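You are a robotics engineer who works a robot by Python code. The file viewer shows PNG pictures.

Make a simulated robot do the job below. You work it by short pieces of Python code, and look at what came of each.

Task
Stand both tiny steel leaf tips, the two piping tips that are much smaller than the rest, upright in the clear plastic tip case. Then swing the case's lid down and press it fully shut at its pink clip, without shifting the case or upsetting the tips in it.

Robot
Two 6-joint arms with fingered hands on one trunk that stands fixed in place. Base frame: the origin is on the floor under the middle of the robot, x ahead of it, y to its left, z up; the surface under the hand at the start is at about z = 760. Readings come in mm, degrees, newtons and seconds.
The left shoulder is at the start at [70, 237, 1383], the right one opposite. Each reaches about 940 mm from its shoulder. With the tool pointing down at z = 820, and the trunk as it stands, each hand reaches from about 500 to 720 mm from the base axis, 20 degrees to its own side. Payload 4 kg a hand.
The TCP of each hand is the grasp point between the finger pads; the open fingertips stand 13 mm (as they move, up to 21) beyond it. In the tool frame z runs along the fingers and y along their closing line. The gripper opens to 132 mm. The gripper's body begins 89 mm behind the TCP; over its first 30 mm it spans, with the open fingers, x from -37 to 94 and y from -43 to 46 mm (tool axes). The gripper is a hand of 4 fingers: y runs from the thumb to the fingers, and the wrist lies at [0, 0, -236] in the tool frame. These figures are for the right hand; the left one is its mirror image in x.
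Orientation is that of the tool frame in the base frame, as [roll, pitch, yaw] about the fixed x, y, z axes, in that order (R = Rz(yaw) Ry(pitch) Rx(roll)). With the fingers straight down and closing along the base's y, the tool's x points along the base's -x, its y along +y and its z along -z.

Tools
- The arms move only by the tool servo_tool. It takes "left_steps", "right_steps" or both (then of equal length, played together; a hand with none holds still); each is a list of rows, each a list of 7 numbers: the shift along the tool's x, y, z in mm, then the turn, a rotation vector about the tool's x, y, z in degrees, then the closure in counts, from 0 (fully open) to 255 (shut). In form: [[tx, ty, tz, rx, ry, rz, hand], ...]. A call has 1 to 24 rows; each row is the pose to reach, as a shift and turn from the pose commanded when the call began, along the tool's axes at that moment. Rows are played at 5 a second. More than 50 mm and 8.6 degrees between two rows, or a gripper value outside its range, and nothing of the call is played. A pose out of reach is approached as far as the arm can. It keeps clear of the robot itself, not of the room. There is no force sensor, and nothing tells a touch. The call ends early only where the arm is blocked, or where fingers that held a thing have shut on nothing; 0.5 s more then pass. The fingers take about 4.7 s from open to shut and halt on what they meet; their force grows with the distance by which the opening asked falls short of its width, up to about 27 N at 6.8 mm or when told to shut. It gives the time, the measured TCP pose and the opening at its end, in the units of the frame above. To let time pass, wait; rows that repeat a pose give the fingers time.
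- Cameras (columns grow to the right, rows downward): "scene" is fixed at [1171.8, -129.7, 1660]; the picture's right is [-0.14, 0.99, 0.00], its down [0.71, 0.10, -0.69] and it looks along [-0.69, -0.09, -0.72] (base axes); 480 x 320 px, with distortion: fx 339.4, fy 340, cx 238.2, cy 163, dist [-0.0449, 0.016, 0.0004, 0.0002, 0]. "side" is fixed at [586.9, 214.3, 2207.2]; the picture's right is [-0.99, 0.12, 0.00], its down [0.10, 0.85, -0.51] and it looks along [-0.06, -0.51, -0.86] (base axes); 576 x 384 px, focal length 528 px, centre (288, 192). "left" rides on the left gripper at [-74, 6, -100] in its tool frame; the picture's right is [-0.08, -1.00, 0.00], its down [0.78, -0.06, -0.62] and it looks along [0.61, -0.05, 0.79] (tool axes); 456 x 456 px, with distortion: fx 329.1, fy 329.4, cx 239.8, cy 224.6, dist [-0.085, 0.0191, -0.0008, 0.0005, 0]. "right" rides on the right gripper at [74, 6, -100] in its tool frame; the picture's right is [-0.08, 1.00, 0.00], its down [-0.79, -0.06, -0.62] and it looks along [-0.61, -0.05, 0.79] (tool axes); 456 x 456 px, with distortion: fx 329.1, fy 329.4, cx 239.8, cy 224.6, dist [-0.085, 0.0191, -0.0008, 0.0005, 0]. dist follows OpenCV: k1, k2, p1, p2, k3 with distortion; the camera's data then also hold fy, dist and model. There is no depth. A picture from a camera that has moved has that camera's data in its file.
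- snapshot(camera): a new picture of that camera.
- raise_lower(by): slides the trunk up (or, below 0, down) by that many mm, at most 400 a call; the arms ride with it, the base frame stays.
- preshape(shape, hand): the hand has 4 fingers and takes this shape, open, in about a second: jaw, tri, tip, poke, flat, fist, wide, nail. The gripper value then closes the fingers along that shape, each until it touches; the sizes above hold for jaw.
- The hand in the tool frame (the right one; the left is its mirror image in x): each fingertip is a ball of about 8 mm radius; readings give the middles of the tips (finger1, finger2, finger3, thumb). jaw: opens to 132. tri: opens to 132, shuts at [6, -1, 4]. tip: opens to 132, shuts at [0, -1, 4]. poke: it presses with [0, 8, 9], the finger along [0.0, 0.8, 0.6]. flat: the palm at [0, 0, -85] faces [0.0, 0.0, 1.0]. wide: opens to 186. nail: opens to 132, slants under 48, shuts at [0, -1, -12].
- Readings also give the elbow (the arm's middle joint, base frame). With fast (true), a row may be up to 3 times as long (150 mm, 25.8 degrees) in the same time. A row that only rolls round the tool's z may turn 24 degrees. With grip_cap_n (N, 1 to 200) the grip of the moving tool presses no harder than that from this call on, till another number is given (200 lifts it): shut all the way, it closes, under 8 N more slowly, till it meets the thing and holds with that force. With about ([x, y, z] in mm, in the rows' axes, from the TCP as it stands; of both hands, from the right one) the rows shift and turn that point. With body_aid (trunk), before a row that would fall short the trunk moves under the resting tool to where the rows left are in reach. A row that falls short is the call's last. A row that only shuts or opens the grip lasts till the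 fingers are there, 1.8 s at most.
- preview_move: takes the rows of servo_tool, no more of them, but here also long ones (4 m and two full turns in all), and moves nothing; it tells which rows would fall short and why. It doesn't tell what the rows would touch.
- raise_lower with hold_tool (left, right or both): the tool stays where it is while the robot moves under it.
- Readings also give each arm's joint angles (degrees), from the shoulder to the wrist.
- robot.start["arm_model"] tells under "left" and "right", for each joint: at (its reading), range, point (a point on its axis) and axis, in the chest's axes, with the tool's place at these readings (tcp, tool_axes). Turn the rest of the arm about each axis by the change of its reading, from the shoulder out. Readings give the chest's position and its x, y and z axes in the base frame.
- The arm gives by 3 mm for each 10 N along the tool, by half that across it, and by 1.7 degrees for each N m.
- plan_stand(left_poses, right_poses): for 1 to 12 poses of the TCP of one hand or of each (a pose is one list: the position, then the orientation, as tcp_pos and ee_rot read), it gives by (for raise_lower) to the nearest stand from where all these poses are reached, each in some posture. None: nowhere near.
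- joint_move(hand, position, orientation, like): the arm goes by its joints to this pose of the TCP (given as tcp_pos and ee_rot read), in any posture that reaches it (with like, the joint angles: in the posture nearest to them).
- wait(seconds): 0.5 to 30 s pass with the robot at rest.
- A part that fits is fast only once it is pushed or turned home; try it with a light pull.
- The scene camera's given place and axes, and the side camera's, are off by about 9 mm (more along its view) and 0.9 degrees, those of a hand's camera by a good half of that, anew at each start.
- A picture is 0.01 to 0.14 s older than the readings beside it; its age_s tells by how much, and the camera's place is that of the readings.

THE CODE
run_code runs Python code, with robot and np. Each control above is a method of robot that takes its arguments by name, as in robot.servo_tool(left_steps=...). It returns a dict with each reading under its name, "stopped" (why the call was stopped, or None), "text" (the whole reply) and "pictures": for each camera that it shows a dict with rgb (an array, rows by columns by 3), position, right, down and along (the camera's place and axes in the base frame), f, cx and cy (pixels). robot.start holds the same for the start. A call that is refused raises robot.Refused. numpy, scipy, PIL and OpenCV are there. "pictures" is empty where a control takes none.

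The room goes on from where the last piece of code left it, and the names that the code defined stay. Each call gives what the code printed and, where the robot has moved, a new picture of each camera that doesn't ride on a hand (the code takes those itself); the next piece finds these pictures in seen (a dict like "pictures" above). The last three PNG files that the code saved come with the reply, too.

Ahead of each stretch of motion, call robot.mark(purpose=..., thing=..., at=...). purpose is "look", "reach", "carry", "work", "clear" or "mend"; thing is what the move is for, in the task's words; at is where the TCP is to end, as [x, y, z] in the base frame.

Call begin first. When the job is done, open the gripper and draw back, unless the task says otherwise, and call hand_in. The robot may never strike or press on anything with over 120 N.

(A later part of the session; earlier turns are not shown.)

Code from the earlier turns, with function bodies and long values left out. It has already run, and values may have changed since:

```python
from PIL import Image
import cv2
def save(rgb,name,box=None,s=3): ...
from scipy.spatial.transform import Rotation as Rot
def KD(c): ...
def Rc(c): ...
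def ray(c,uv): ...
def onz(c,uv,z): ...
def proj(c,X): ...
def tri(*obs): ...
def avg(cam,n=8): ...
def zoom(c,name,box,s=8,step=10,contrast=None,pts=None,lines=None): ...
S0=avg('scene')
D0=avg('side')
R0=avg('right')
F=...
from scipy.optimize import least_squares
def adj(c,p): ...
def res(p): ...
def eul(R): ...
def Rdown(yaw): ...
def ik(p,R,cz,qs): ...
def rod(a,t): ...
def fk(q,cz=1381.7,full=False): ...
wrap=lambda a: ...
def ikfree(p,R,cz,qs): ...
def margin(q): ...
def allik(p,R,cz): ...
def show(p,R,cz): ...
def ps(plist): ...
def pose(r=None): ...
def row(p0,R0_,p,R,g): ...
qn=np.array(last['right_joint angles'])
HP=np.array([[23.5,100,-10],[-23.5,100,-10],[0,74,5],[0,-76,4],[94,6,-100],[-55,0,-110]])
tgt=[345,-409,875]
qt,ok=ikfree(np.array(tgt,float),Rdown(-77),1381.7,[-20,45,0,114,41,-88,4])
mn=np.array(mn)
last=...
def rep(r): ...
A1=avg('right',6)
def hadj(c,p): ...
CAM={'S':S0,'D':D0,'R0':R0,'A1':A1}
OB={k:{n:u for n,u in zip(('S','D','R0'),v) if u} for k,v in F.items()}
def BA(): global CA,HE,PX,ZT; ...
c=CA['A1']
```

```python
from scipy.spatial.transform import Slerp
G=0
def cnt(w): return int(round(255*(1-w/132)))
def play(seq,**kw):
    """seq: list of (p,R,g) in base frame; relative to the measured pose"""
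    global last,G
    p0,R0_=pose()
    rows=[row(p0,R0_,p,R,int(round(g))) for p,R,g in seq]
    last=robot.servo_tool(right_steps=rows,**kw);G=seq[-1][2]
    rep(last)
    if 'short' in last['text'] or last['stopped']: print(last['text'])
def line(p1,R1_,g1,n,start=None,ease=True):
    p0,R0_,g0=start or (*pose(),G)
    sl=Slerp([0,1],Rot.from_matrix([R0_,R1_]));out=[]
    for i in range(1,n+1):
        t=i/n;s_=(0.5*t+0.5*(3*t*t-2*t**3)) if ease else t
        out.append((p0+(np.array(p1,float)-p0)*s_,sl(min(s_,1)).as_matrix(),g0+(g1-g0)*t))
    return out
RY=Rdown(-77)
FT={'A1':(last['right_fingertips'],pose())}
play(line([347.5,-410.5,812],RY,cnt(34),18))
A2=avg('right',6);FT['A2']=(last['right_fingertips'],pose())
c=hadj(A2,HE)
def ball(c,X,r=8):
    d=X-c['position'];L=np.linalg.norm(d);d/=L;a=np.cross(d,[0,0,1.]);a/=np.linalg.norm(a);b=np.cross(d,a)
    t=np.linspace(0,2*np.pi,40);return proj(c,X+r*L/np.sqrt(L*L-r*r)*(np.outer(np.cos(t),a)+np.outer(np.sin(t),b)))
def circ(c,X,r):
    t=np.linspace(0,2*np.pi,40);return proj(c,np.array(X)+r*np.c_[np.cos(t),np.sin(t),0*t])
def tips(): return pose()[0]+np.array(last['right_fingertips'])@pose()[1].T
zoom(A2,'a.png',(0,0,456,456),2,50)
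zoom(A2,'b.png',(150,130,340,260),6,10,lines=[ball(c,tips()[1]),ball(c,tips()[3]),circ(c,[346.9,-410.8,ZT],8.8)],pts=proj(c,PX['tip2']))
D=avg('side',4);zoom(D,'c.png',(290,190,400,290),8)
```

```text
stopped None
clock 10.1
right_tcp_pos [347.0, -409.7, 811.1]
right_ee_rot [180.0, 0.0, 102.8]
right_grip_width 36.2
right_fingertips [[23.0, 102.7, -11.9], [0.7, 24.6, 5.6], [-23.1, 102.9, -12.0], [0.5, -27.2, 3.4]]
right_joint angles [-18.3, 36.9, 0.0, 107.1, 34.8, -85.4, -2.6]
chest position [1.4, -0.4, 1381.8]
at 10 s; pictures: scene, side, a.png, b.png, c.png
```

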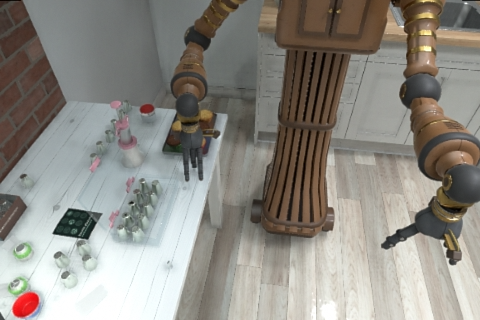

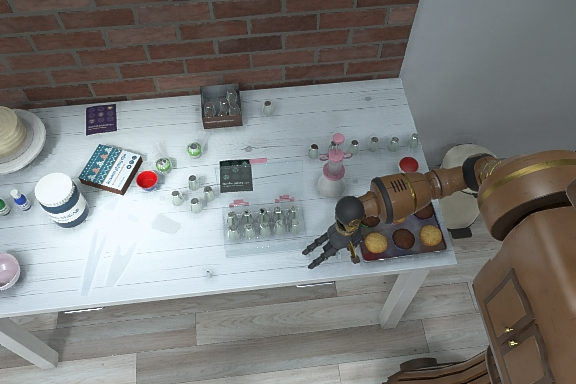

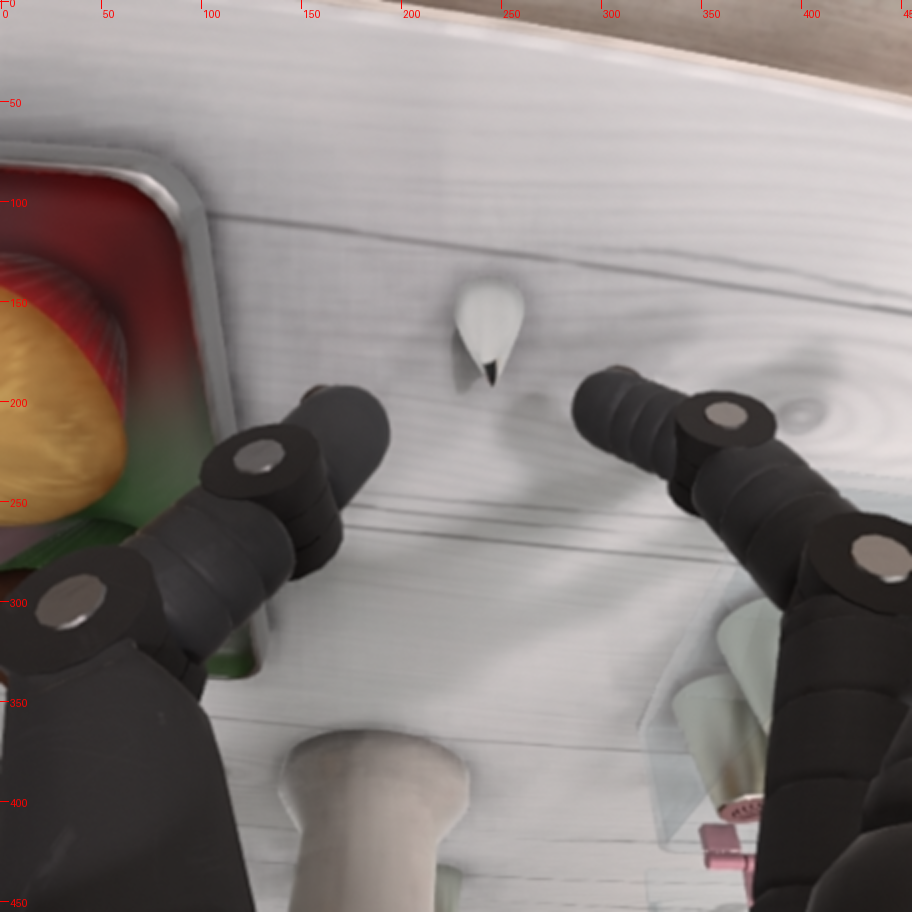

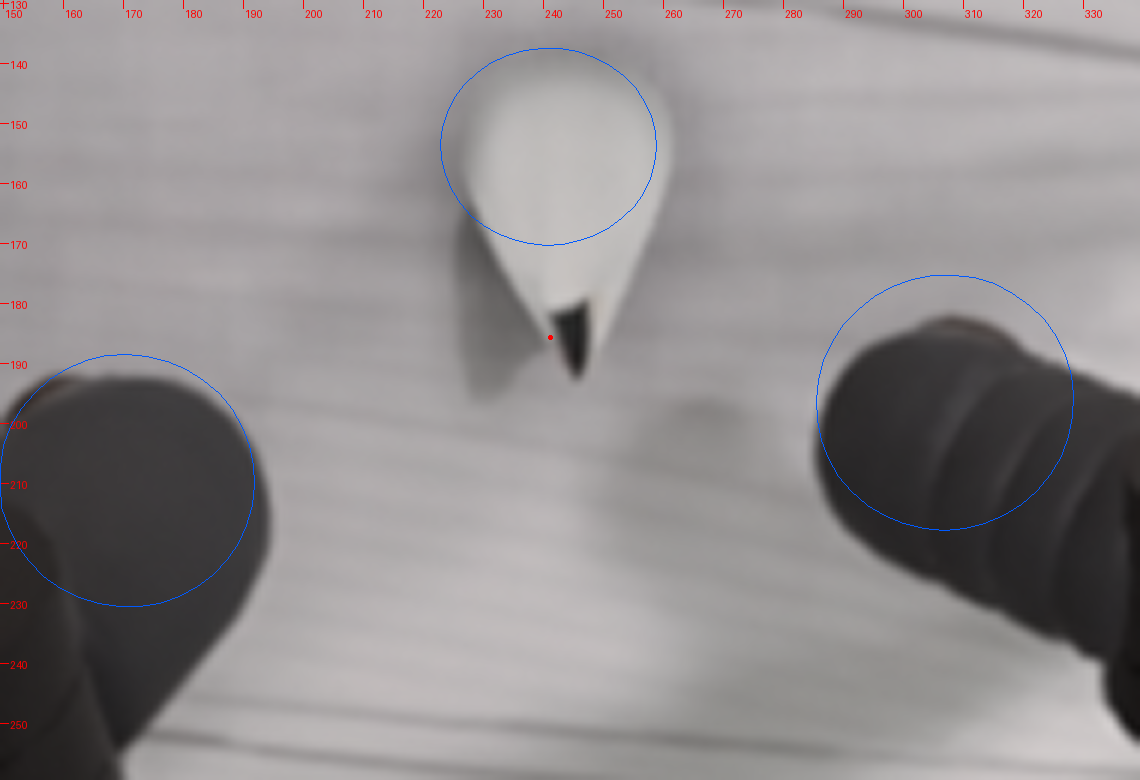

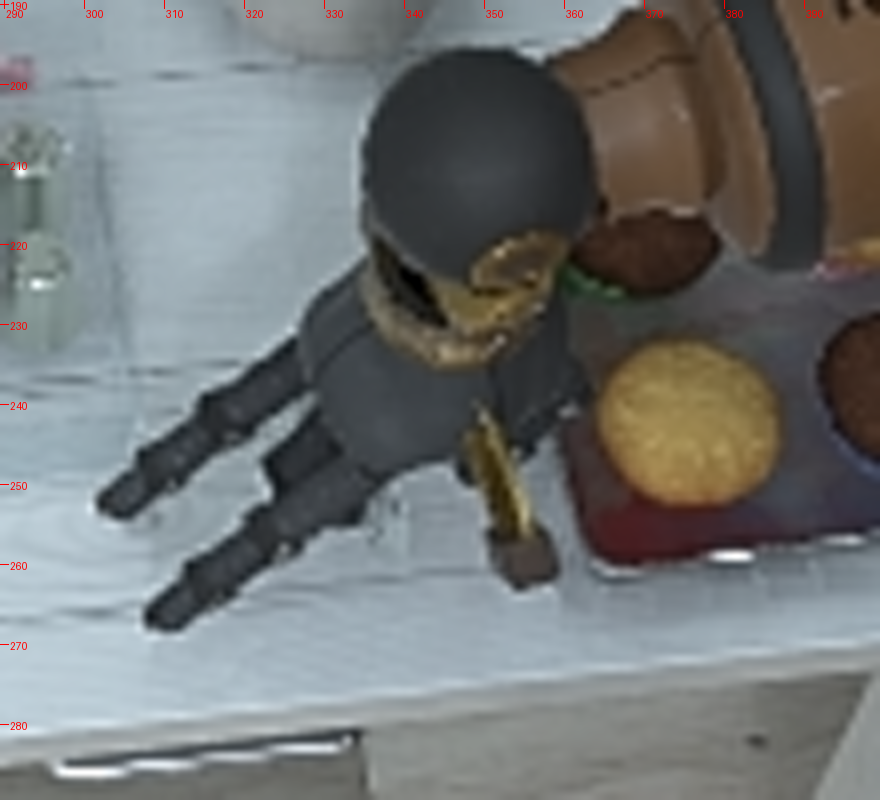

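```python
def match(ca,ua,cb,z,half=10,search=4,res_=0.25):
    """find in cb the patch round ua of ca, on the plane z (sizes in mm)"""
    X=onz(ca,ua,z)
    def rect(c,h):
        g=np.arange(-h,h+1e-6,res_);xx,yy=np.meshgrid(g,g)
        uv=proj(c,np.c_[X[0]+xx.ravel(),X[1]+yy.ravel(),np.full(xx.size,z)]).astype(np.float32)
        return cv2.remap(np.asarray(c['rgb'],np.float32).mean(2),uv[:,0].reshape(xx.shape),uv[:,1].reshape(xx.shape),cv2.INTER_CUBIC)
    m=cv2.matchTemplate(rect(cb,half+search),rect(ca,half),cv2.TM_CCOEFF_NORMED)
    _,sc,_,l=cv2.minMaxLoc(m);d=np.array(l)*res_-search
    return tuple(proj(cb,X+np.r_[d,0])[0]),round(sc,2),d
CAM['A2']=A2
u,sc,d=match(CA['A1'],OB['knotA']['A1'],hadj(A2,HE),ZT,6,3);print(u,sc,d);OB['knotA']['A2']=u
u,sc,d=match(CA['A1'],OB['knotA']['A1'],CA['R0'],ZT,12,3);print(u,sc,d);OB['knotA']['R0']=u
OB['tip2']['A2']=(244.8,186)
del OB['h1']['A1']
OB['hL']={'A1':(336.5,357),'A2':(353,429),'R0':(155,82)}
OB['hR']={'A1':(399.7,360),'R0':(166,132.5)}
BA()
for k in ('tip2','tip1','hL','hR','h1','h2','b10','clip'):print(k,PX[k])
c=CA['A2'];b=[onz(c,u,ZT) for u in [(226.5,156),(261.7,153)]];print(b,np.mean(b,0))
p_,R_=pose()
for n,u,x in [('f dip',(362,206),9),('f pip',(441,276),10),('t dip',(129,227),10),('t pip',(35,300),11)]:
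    o,d=ray(c,u);o=R_.T@(o-p_);d=R_.T@d;print(n,o+d*(x-o[0])/d[0])
zoom(A2,'a.png',(300,170,456,456),3.5 and 3,10)
```

```text
(np.float64(402.17656465368077), np.float64(206.41640998995302)) 0.46 [2.5 1.2]
(np.float64(296.6825817642759), np.float64(40.771609330328346)) 0.99 [ 0.5 -0.2]
cost 24.9 HE [-0.66, 0.89, 2.6, 0.18, -0.22, 0.31] [1.4 1.8 2.1 0.2 0.2 0.2] ZT 762.9 3.0
tip2 [ 347.9 -409.9  793.5]
tip1 [ 732.5 -397.2  789.1]
hL [ 459.  -595.7  817.3]
hR [ 519.5 -594.7  818.9]
h1 [ 489.1 -597.   811. ]
h2 [ 628.6 -596.3  811.3]
b10 [ 466.4 -517.5  811.1]
clip [ 559.4 -639.9  971.7]
[array([ 339.7, -412.7,  762.9]), array([ 356.4, -408.7,  762.9])] [ 348.1 -410.7  762.9]
f dip [  9.   37.9 -14.7]
f pip [ 10.   47.7 -46.4]
t dip [ 10.  -35.3 -18.8]
t pip [ 11.  -52.  -47.7]
at 10 s; pictures: a.png
```

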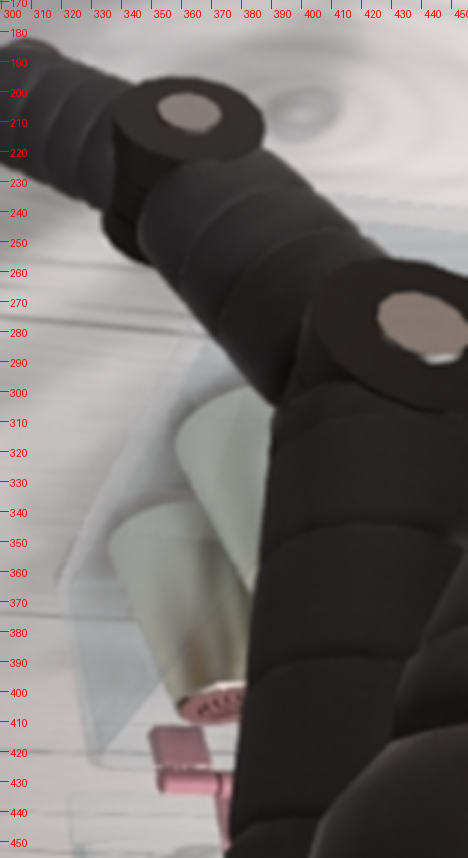

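```python
OB['knotA']['A2']=(399.5,207.3);BA();print(PX['tip2'])
play(line([349,-410.4,779.5],RY,cnt(28),5))
A3=avg('right',6);c=hadj(A3,HE)
zoom(A3,'b.png',(150,130,340,270),6,10,lines=[ball(c,tips()[1]),ball(c,tips()[3]),circ(c,[348,-410.5,ZT],8.7)],pts=proj(c,PX['tip2']))
print(tips())
```

```text
cost 21.5 HE [-1.37, 0.89, 2.5, 0.26, -0.26, 0.31] [1.4 1.8 2.1 0.1 0.2 0.2] ZT 761.6 3.0
[ 347.3 -410.7  791.6]
stopped None
clock 11.6
right_tcp_pos [348.2, -411.5, 778.7]
right_ee_rot [179.9, 0.1, 103.3]
right_grip_width 27.6
right_fingertips [[22.5, 99.7, -8.5], [0.1, 20.8, 5.3], [-23.1, 99.3, -9.2], [-0.3, -24.2, 3.7]]
right_joint angles [-16.8, 32.8, 0.0, 101.4, 31.4, -82.7, -7.1]
chest position [1.5, -0.4, 1381.8]
[[ 440.  -366.7  787.3]
 [ 368.4 -406.6  773.4]
 [ 450.1 -411.1  788.1]
 [ 324.7 -417.4  775. ]]
at 12 s; pictures: scene, side, b.png
```

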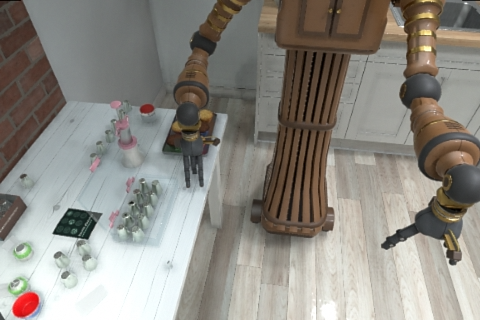

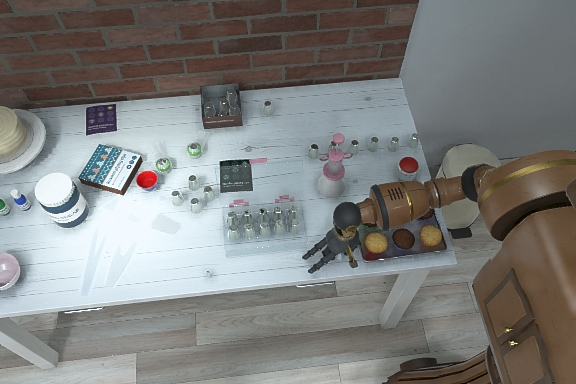

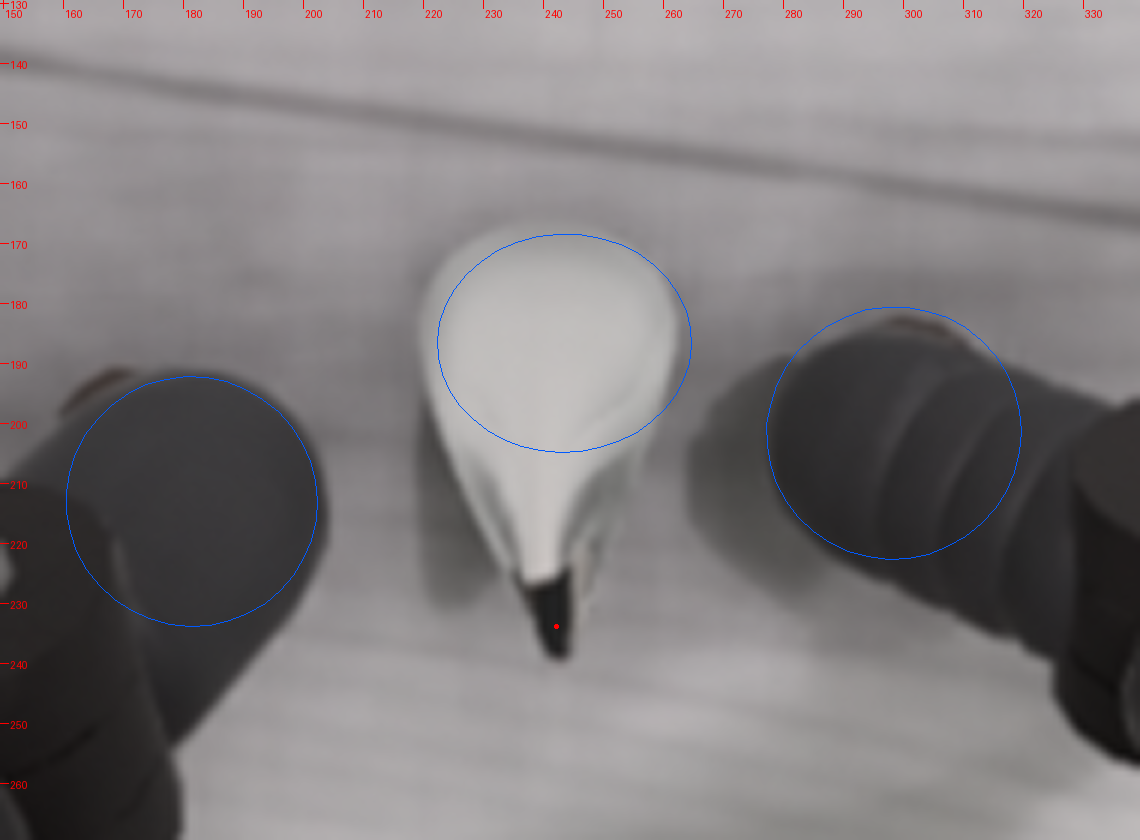

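```python
last=robot.servo_tool(right_steps=[[1.3,0.2,0,0,0,0,cnt(24)],[1.3,0.2,0,0,0,0,255]],grip_cap_n=4);G=255;rep(last)
A4=avg('right',4);c=hadj(A4,HE)
zoom(A4,'b.png',(150,130,340,270),6,10,lines=[ball(c,tips()[1]),ball(c,tips()[3])])
print(tips())
```

```text
stopped None
clock 13.3
right_tcp_pos [349.1, -410.4, 778.2]
right_ee_rot [179.9, 0.1, 103.3]
right_grip_width 6.5
right_fingertips [[22.9, 94.7, -6.7], [-0.7, 10.1, 4.8], [-23.1, 96.0, -7.7], [-0.2, -14.7, 4.1]]
right_joint angles [-16.8, 32.6, 0.0, 101.5, 31.2, -82.8, -7.1]
chest position [1.4, -0.4, 1381.8]
[[ 436.  -366.3  785. ]
 [ 359.1 -408.8  773.4]
 [ 447.8 -410.8  786.1]
 [ 334.8 -414.   774.1]]
at 13 s; pictures: scene, side, b.png
```

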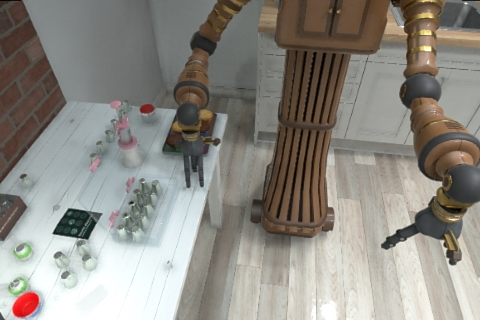

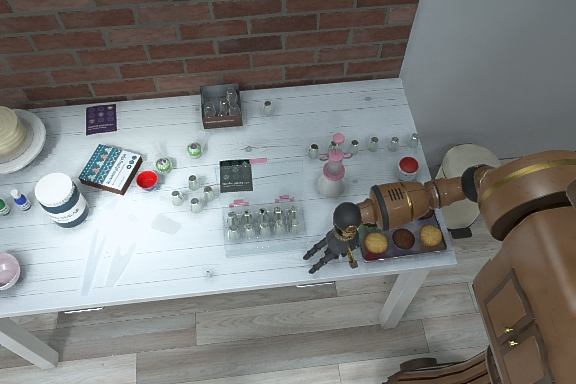

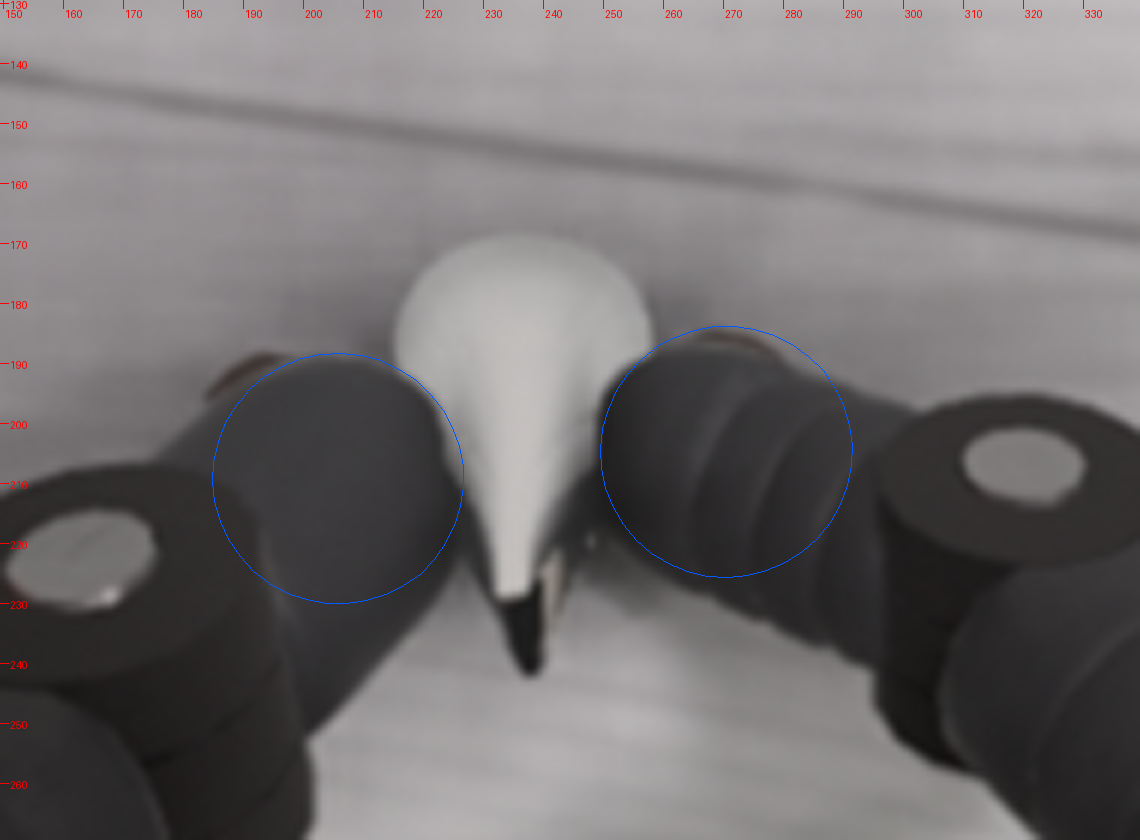

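```python
from scipy.interpolate import PchipInterpolator
def path(wps,n,R1_=None,g1=None,ease=True):
    p0,R0_=pose();W=np.array([p0]+[np.array(w,float) for w in wps])
    L=np.r_[0,np.cumsum(np.linalg.norm(np.diff(W,axis=0),axis=1))];f=PchipInterpolator(L/L[-1],W)
    R1_=R0_ if R1_ is None else R1_;g1=G if g1 is None else g1
    sl=Slerp([0,1],Rot.from_matrix([R0_,R1_]));out=[]
    for i in range(1,n+1):
        t=i/n;s_=min(1,(0.3*t+0.7*(3*t*t-2*t**3)) if ease else t)
        out.append((f(s_),sl(s_).as_matrix(),G+(g1-G)*t))
    return out
ZG=pose()[0][2]
robot.mark(purpose='carry',thing='near tiny steel leaf tip into the tip case',at=[515,-473,781])
play(path([(349.5,-410.4,815),(385,-420,848),(460,-455,853),(515,-473,845)],15,RY))
A5=avg('right',10);c=hadj(A5,HE)
zoom(A5,'a.png',(0,0,456,456),2,50)
zoom(A5,'b.png',(60,30,456,260),3,20,contrast=(35,100))
D=avg('side',4);zoom(D,'c.png',(200,180,320,280),8)
```

```text
stopped None
clock 16.7
right_tcp_pos [515.4, -472.0, 845.9]
right_ee_rot [-179.6, -0.4, 103.4]
right_grip_width 7.0
right_fingertips [[22.8, 87.7, -1.0], [-0.7, 10.1, 4.8], [-23.0, 88.4, -0.9], [0.0, -14.3, 2.6]]
right_joint angles [14.8, 30.4, 0.0, 76.5, 29.6, -93.5, -20.1]
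chest position [1.7, -0.4, 1381.8]
at 17 s; pictures: scene, side, a.png, b.png, c.png
```

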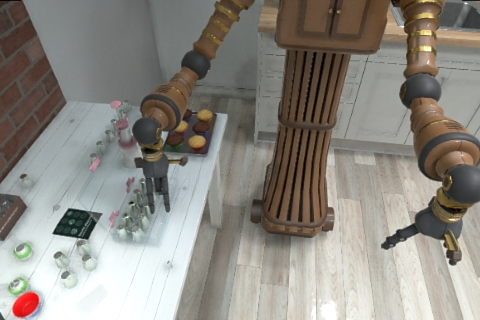

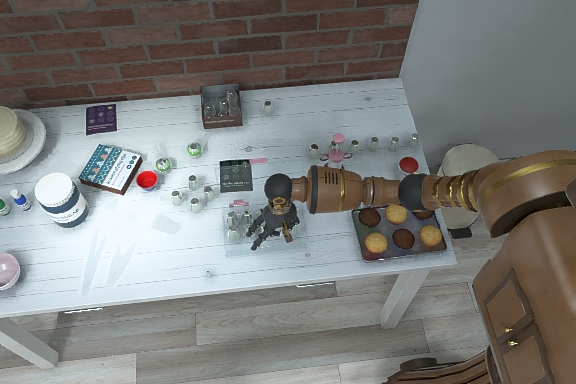

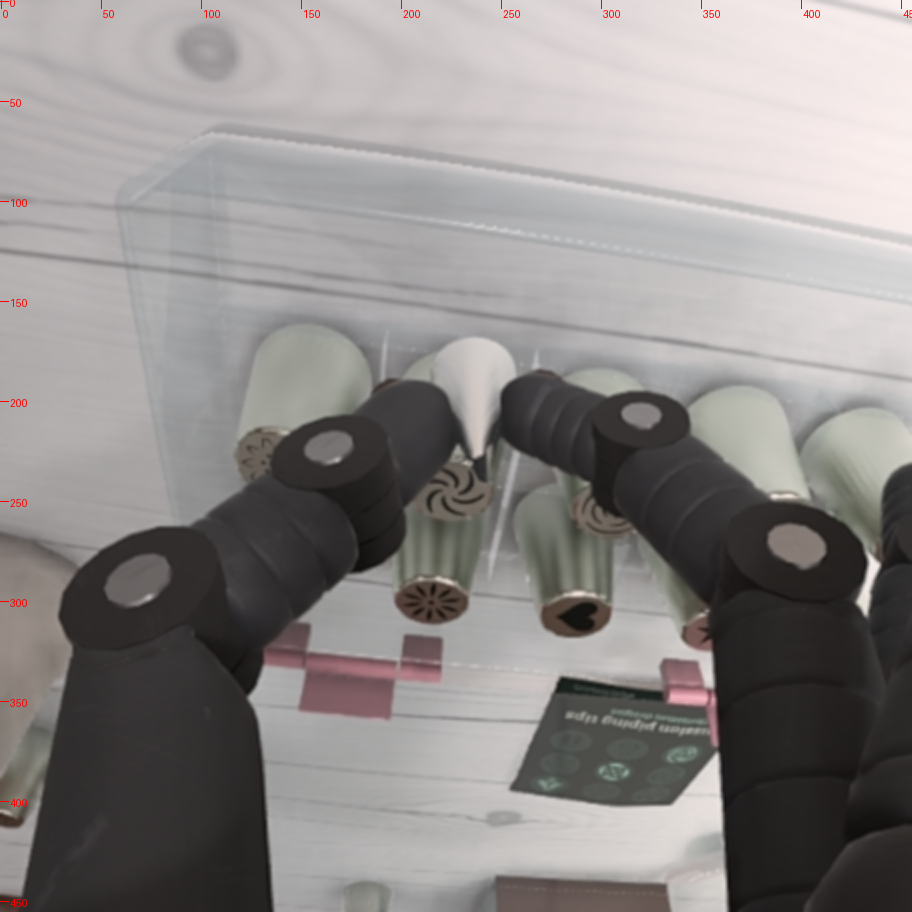

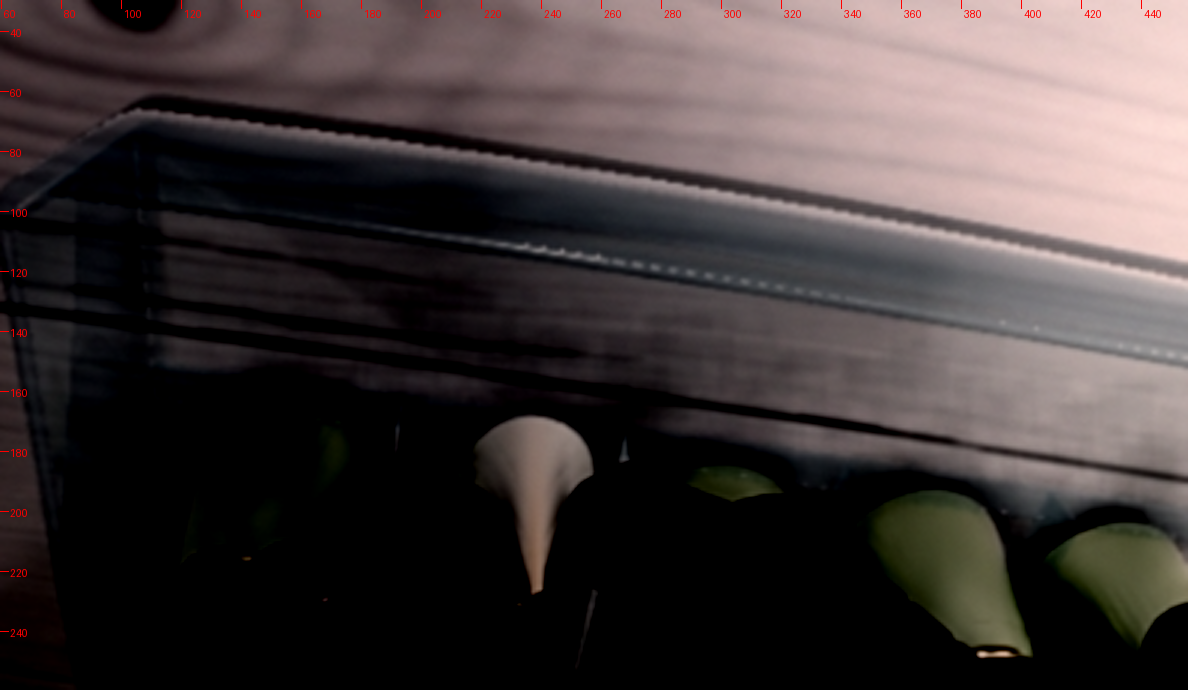

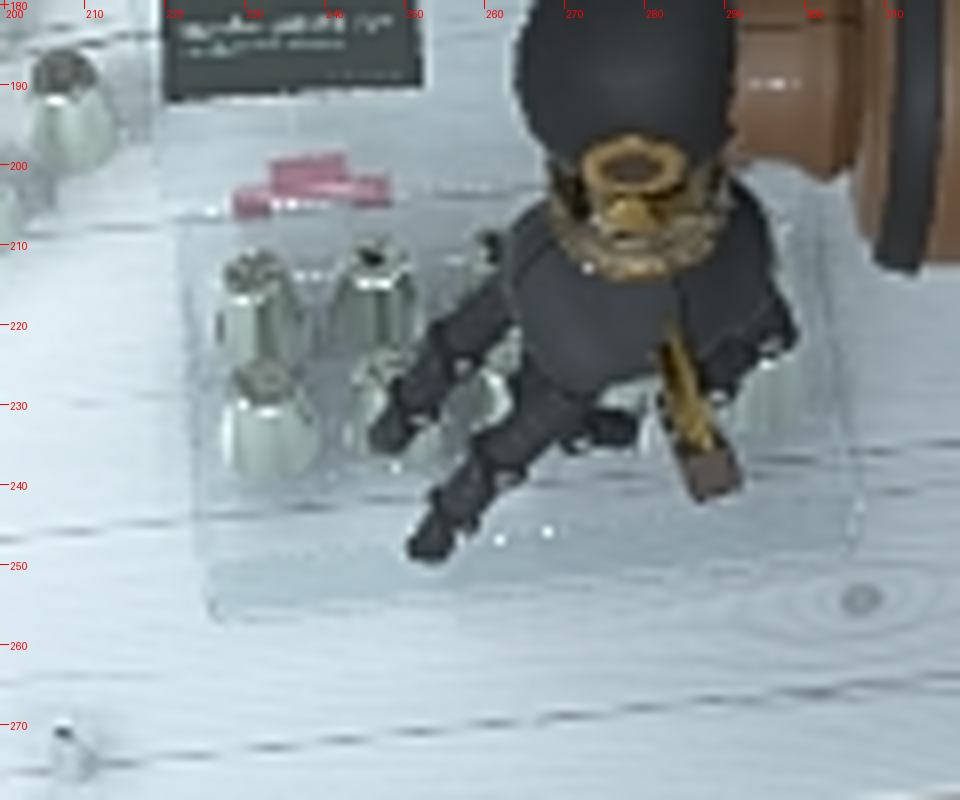

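```python
CAM['A5']=A5
c=hadj(A5,HE)
u,sc,d=match(CA['A1'],OB['knotA']['A1'],c,ZT,11,4);print(u,sc,d);OB['knotA']['A5']=u
u,sc,d=match(CA['R0'],OB['heart']['R0'],c,PX['heart'][2],9,4);print(u,sc,d);OB['heart']['A5']=u
OB['b01']['A5']=(214.7,300.5);OB['card3']['A5']=(254,394.3);OB['card1']['A5']=(279,337.3);OB['knotB']['A5']=(251,408.5);OB['hR']['A5']=(220,336)
BA()
for k in ('tip1','hL','hR','b10','b01','heart','clip'):print(k,PX[k])
c=CA['A5']
print('bottom outer',[onz(c,u,ZT) for u in [(112,61.5),(280,86.5),(450,115.5)]])
print('bottom hl',[onz(c,u,ZT+2) for u in [(112,67),(280,91.5),(450,121)]])
for z in (808,812,816):print('rim',z,[onz(c,u,z) for u in [(240,112.5),(320,125.5),(450,148),(57,98),(80,215)]])
for z in (770,780,790):print('div',z,[onz(c,u,z) for u in [(192,165),(267.5,174.5),(190,180),(267,184)]])
zoom(A5,'a.png',(40,40,300,230),4,10,contrast=(30,99))
zoom(A5,'b.png',(150,140,340,270),6,10)
print(tips())
```

```text
(np.float64(104.01669308385178), np.float64(27.79370431970503)) 0.93 [ 1.2 -0.5]
(np.float64(286.5056336944), np.float64(306.99956009923164)) 0.77 [-0.5  0.8]
cost 28.0 HE [-0.98, 1.06, 2.38, 0.28, -0.41, 0.3] [1.1 1.7 2.  0.1 0.2 0.2] ZT 760.2 2.6
tip1 [ 732.8 -398.9  786.9]
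hL [ 458.4 -597.3  815.9]
hR [ 519.1 -596.5  816.2]
b10 [ 465.9 -519.   809.3]
b01 [ 512.2 -568.4  808.7]
heart [ 559.  -568.5  807.9]
clip [ 559.2 -641.6  971. ]
bottom outer [array([ 441.8, -446.4,  760.2]), array([ 531.6, -446.6,  760.2]), array([ 632.2, -445.5,  760.2])]
bottom hl [array([ 442.3, -448.6,  762.2]), array([ 531.9, -448.7,  762.2]), array([ 632.4, -448.1,  762.2])]
rim 808 [array([ 510.5, -448. ,  808. ]), array([ 545.1, -448.3,  808. ]), array([ 606.9, -448.3,  808. ]), array([ 433.8, -452.3,  808. ]), array([ 435.3, -513. ,  808. ])]
rim 812 [array([ 510.3, -446.7,  812. ]), array([ 543.9, -446.9,  812. ]), array([ 604. , -446.9,  812. ]), array([ 435.9, -450.8,  812. ]), array([ 437.3, -509.8,  812. ])]
rim 816 [array([ 510.2, -445.4,  816. ]), array([ 542.8, -445.6,  816. ]), array([ 601. , -445.6,  816. ]), array([ 438. , -449.4,  816. ]), array([ 439.4, -506.5,  816. ])]
div 770 [array([ 488.6, -495.8,  770. ]), array([ 533.8, -495.3,  770. ]), array([ 488. , -506.1,  770. ]), array([ 534.8, -501.8,  770. ])]
div 780 [array([ 489.5, -490.4,  780. ]), array([ 532.2, -490. ,  780. ]), array([ 489. , -500.2,  780. ]), array([ 533.1, -496.1,  780. ])]
div 790 [array([ 490.5, -485.1,  790. ]), array([ 530.5, -484.7,  790. ]), array([ 490. , -494.2,  790. ]), array([ 531.4, -490.4,  790. ])]
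[[ 595.4 -429.5  846.4]
 [ 525.3 -470.3  841. ]
 [ 606.7 -473.9  846. ]
 [ 501.5 -475.3  843.4]]
at 17 s; pictures: a.png, b.png
```

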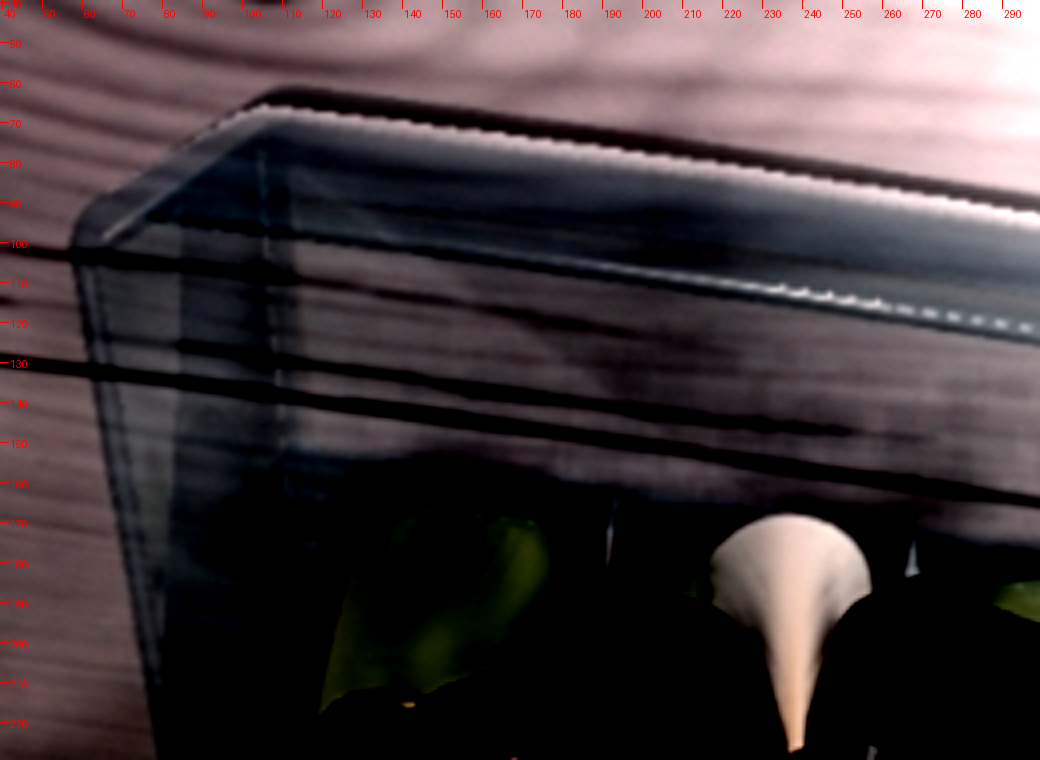

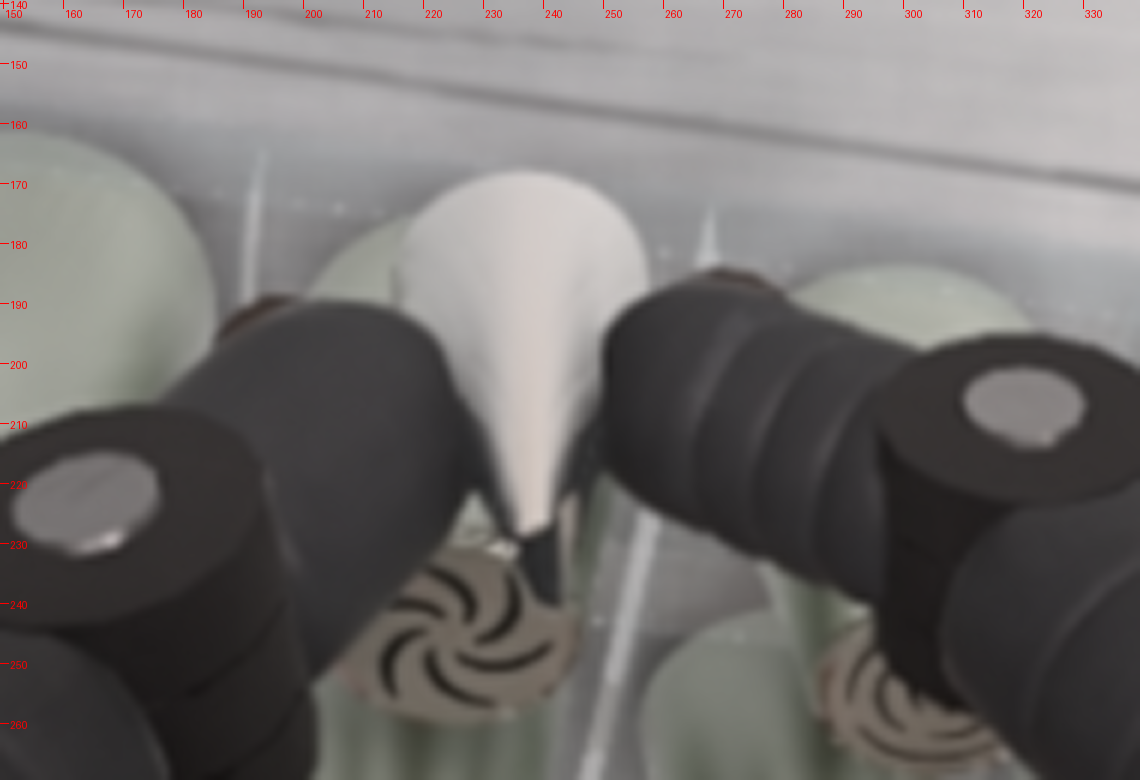

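```python
RY=Rdown(-74)
sq=line([515,-472.7,828],RY,255,3,ease=False)
sq+=line([515,-472.7,793],RY,255,6,start=sq[-1],ease=False)
play(sq)
A6=avg('right',6);c=hadj(A6,HE)
print(tips())
print('case check',match(CA['A5'],OB['heart']['A5'],c,PX['heart'][2],8,4), match(CA['A5'],OB['knotA']['A5'],c,ZT,9,4))
zoom(A6,'a.png',(0,0,456,456),2,50,lines=[proj(c,[[x,-447,812.5] for x in range(440,600,10)]),proj(c,[[x,-446.3,ZT] for x in range(440,620,10)]),proj(c,[[x,-495,ZT+2] for x in range(440,620,10)])])
D=avg('side',4);zoom(D,'c.png',(200,180,320,280),8,contrast=(10,100))
S=avg('scene',4);zoom(S,'b.png',(100,150,200,260),8,contrast=(5,100))
```

```text
stopped None
clock 19.1
right_tcp_pos [513.8, -473.9, 793.0]
right_ee_rot [180.0, 0.1, 105.6]
right_grip_width 7.0
right_fingertips [[22.8, 87.7, -1.0], [-0.7, 10.1, 4.8], [-23.0, 88.4, -0.9], [0.0, -14.3, 2.6]]
right_joint angles [15.1, 27.5, 0.0, 68.2, 26.4, -85.6, -25.4]
chest position [1.4, -0.4, 1381.8]
[[ 592.1 -428.4  794. ]
 [ 523.7 -471.9  788.2]
 [ 605.1 -472.3  793.9]
 [ 500.  -477.7  790.4]]
case check ((np.float64(292.17781127697424), np.float64(386.18147182070356)), 0.98, array([-1.5,  2. ])) ((np.float64(59.9458169309745), np.float64(34.53310822862463)), 1.0, array([-0.2,  1. ]))
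at 19 s; pictures: scene, side, a.png, c.png, b.png
```

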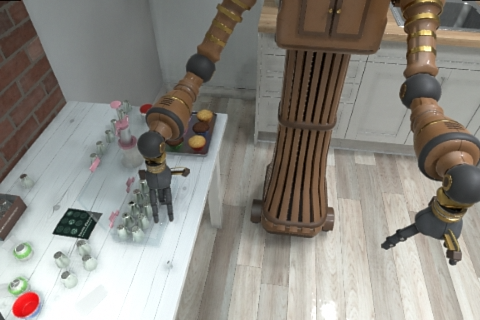

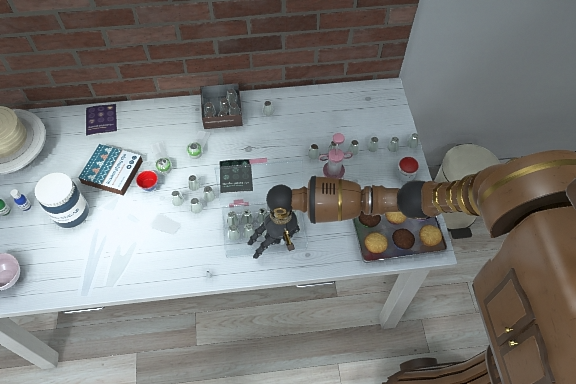

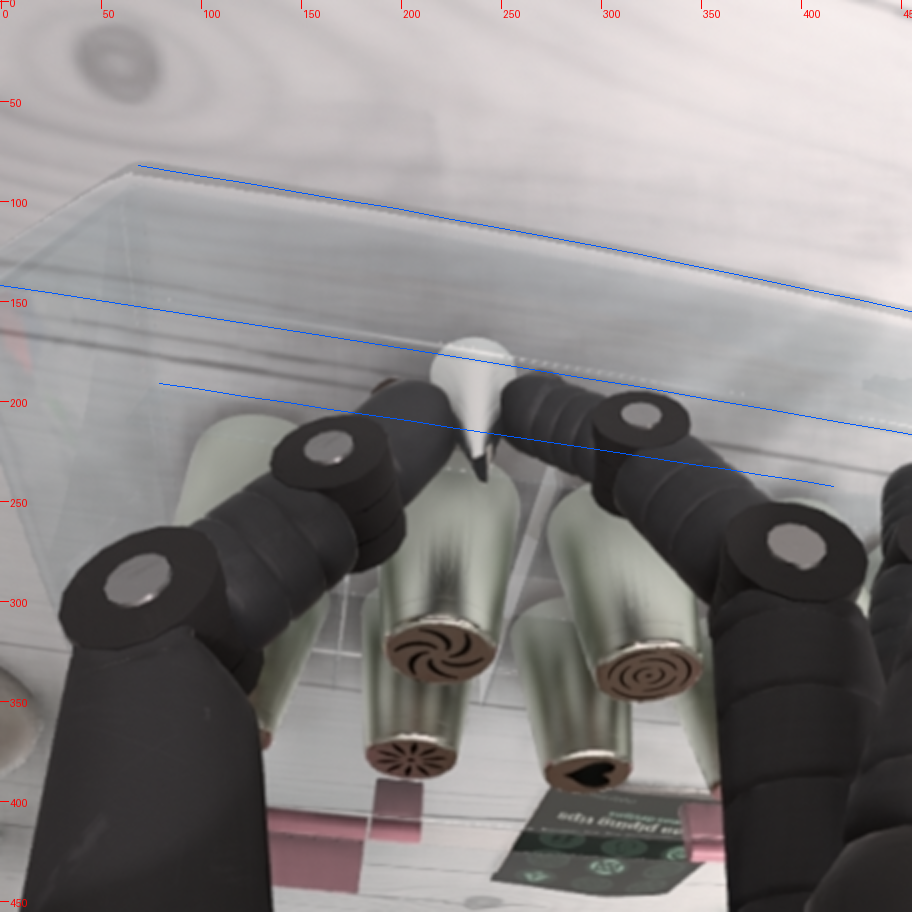

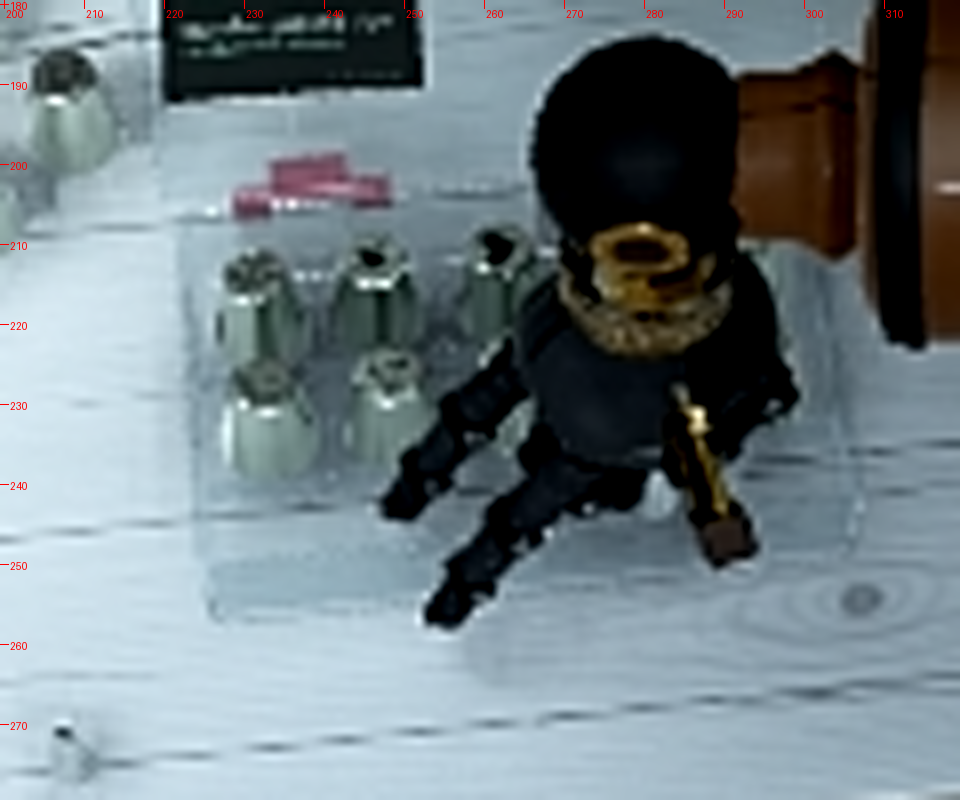

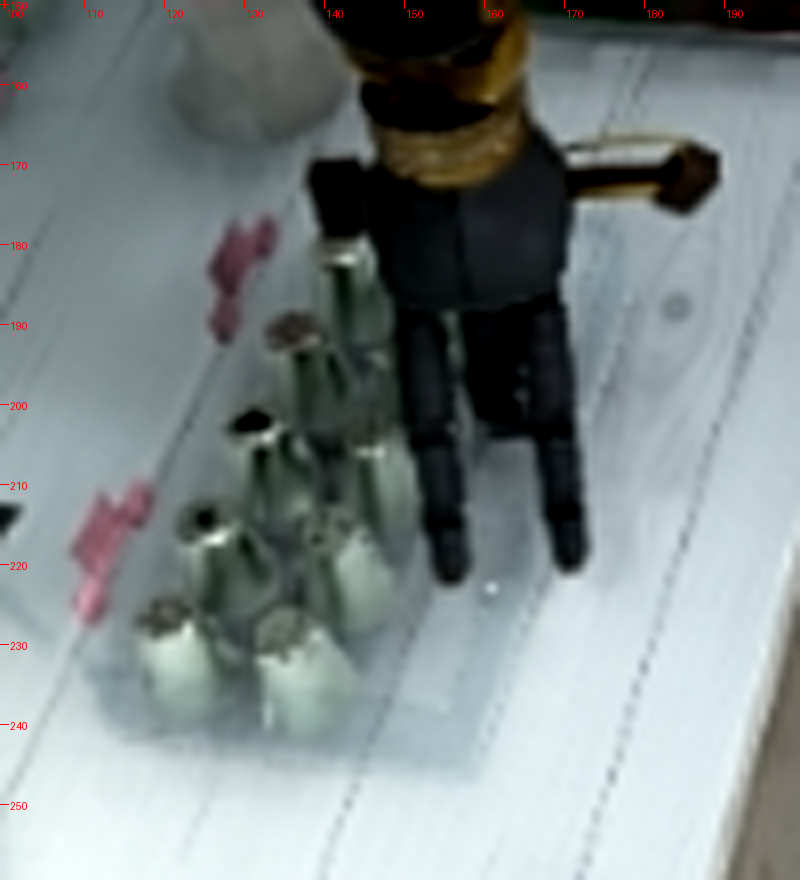

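```python
play(line([514,-472.2,780.4],RY,255,4))
A7=avg('right',6);c=hadj(A7,HE)
def pair(name,cs,box,s=5,contrast=None):
    ims=[]
    for c in cs:
        zoom(c,'/tmp/t.png',box,s,10,contrast);ims.append(Image.open('/tmp/t.png').copy())
    W=Image.new('RGB',(sum(i.width for i in ims),ims[0].height));x=0
    for i in ims: W.paste(i,(x,0));x+=i.width
    W.save(name)
pair('a.png',[A4,A6,A7],(200,155,275,255),6)
print('case check',match(hadj(A6,HE),(324,336),c,808,8,4), match(hadj(A6,HE),(60,34.5),c,ZT,7,4))
```

```text
stopped None
clock 20.2
right_tcp_pos [514.9, -472.0, 781.9]
right_ee_rot [-180.0, 0.3, 106.1]
right_grip_width 7.6
right_fingertips [[22.8, 87.7, -1.0], [-0.1, 9.3, 5.0], [-23.0, 88.4, -0.9], [0.0, -14.3, 2.6]]
right_joint angles [15.5, 26.6, 0.0, 66.1, 25.6, -83.9, -26.6]
chest position [-0.6, 0.6, 1383.8]
case check ((np.float64(326.82752070984253), np.float64(361.59181570078965)), 0.98, array([ 0.5, -3. ])) ((np.float64(47.41966346225823), np.float64(43.76726896593868)), 1.0, array([-0.2, -2. ]))
at 20 s; pictures: scene, side, t.png, a.png
```

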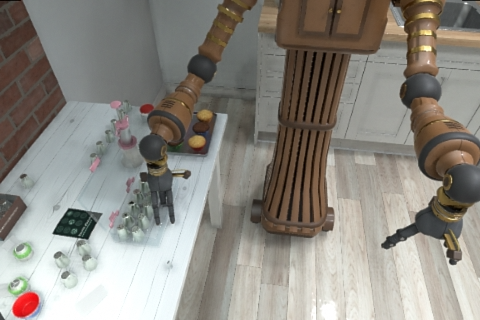

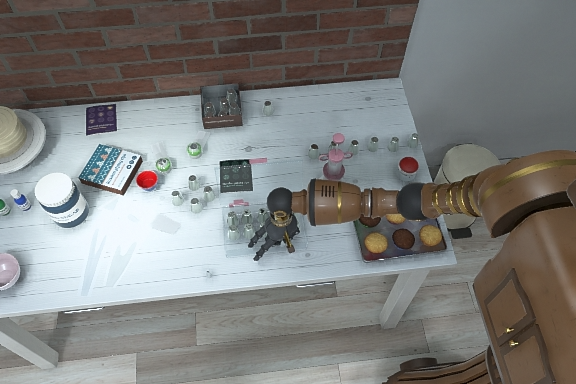

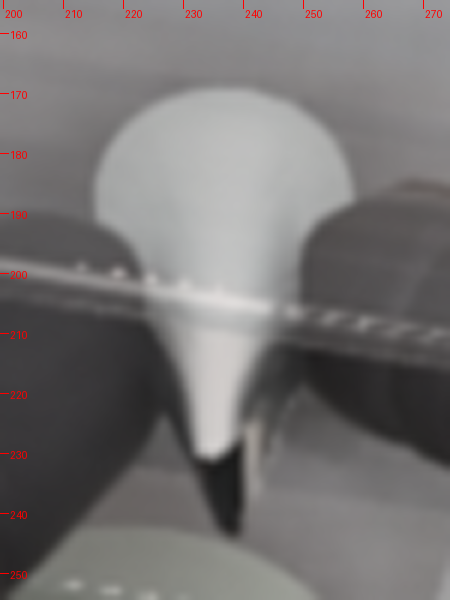

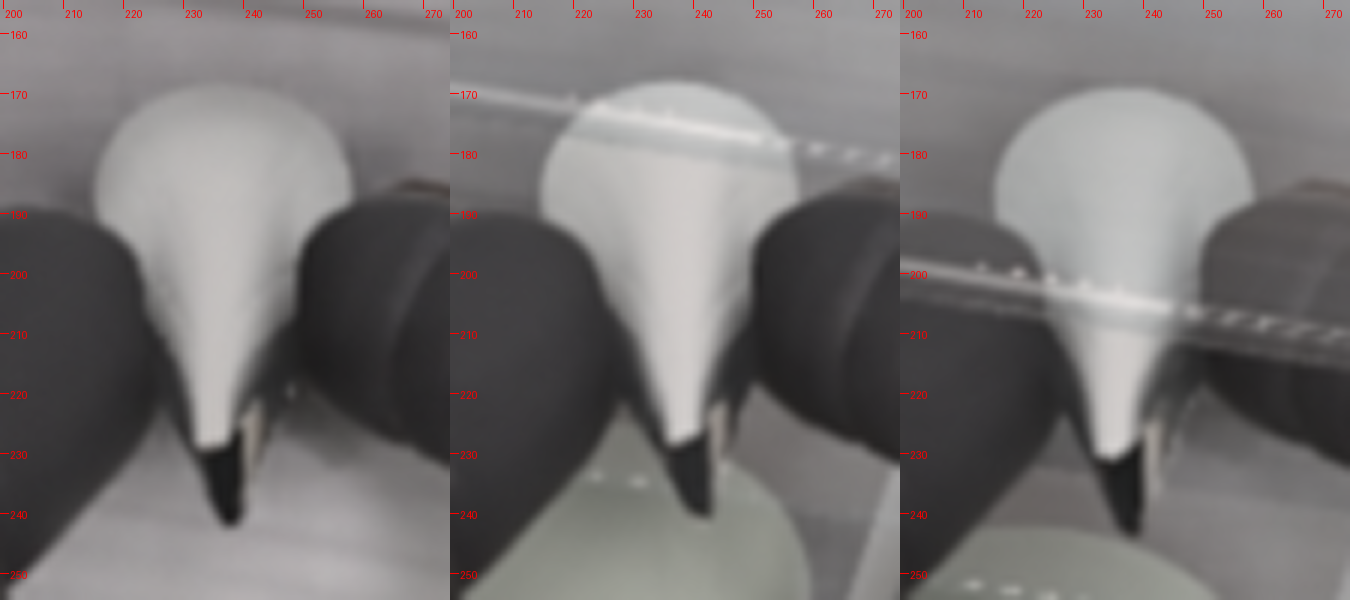

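```python
robot.mark(purpose='clear',thing='near tiny steel leaf tip',at=[514,-472,842])
g=cnt(20)
last=robot.servo_tool(right_steps=[[0,0,0,0,0,0,g]]+[[0,0,-z,0,0,0,g] for z in (3,10,20,33,48,61)]);G=g;rep(last)
A8=avg('right',6);c=hadj(A8,HE)
zoom(A8,'a.png',(0,0,456,456),2,50)
zoom(A8,'b.png',(190,90,290,190),8,10,contrast=(5,100))
print([onz(CA['R0'],u,788) for u in [(316.3,236.5),(314.3,241)]])
for cz in (1382,1172):
    for p in [(668,-420,848),(733,-398,815),(733,-398,778)]: print(cz,p,show(p,Rdown(-40),cz))
```

```text
stopped None
clock 23.4
right_tcp_pos [514.9, -471.9, 841.6]
right_ee_rot [-179.9, 0.2, 106.1]
right_grip_width 19.9
right_fingertips [[23.2, 101.4, -11.0], [-0.5, 18.2, 5.3], [-22.9, 100.9, -11.6], [0.2, -20.0, 3.1]]
right_joint angles [14.0, 30.2, 0.0, 76.9, 29.2, -92.6, -22.6]
chest position [0.5, 1.0, 1381.7]
[array([ 726.4, -397.5,  788. ]), array([ 735.9, -400.2,  788. ])]
1382 (668, -420, 848) 48 16 30 -169 80 116 m-5 | 48 16 30 11 -80 -64 m28
1382 (733, -398, 815) 
1382 (733, -398, 778) 
1172 (668, -420, 848) 50 20 63 -166 113 120 m-2 | 50 20 63 14 -113 -60 m2
1172 (733, -398, 815) 64 14 30 6 -95 -62 m20
1172 (733, -398, 778) 66 14 22 6 -88 -63 m20
at 23 s; pictures: scene, side, a.png, b.png
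```

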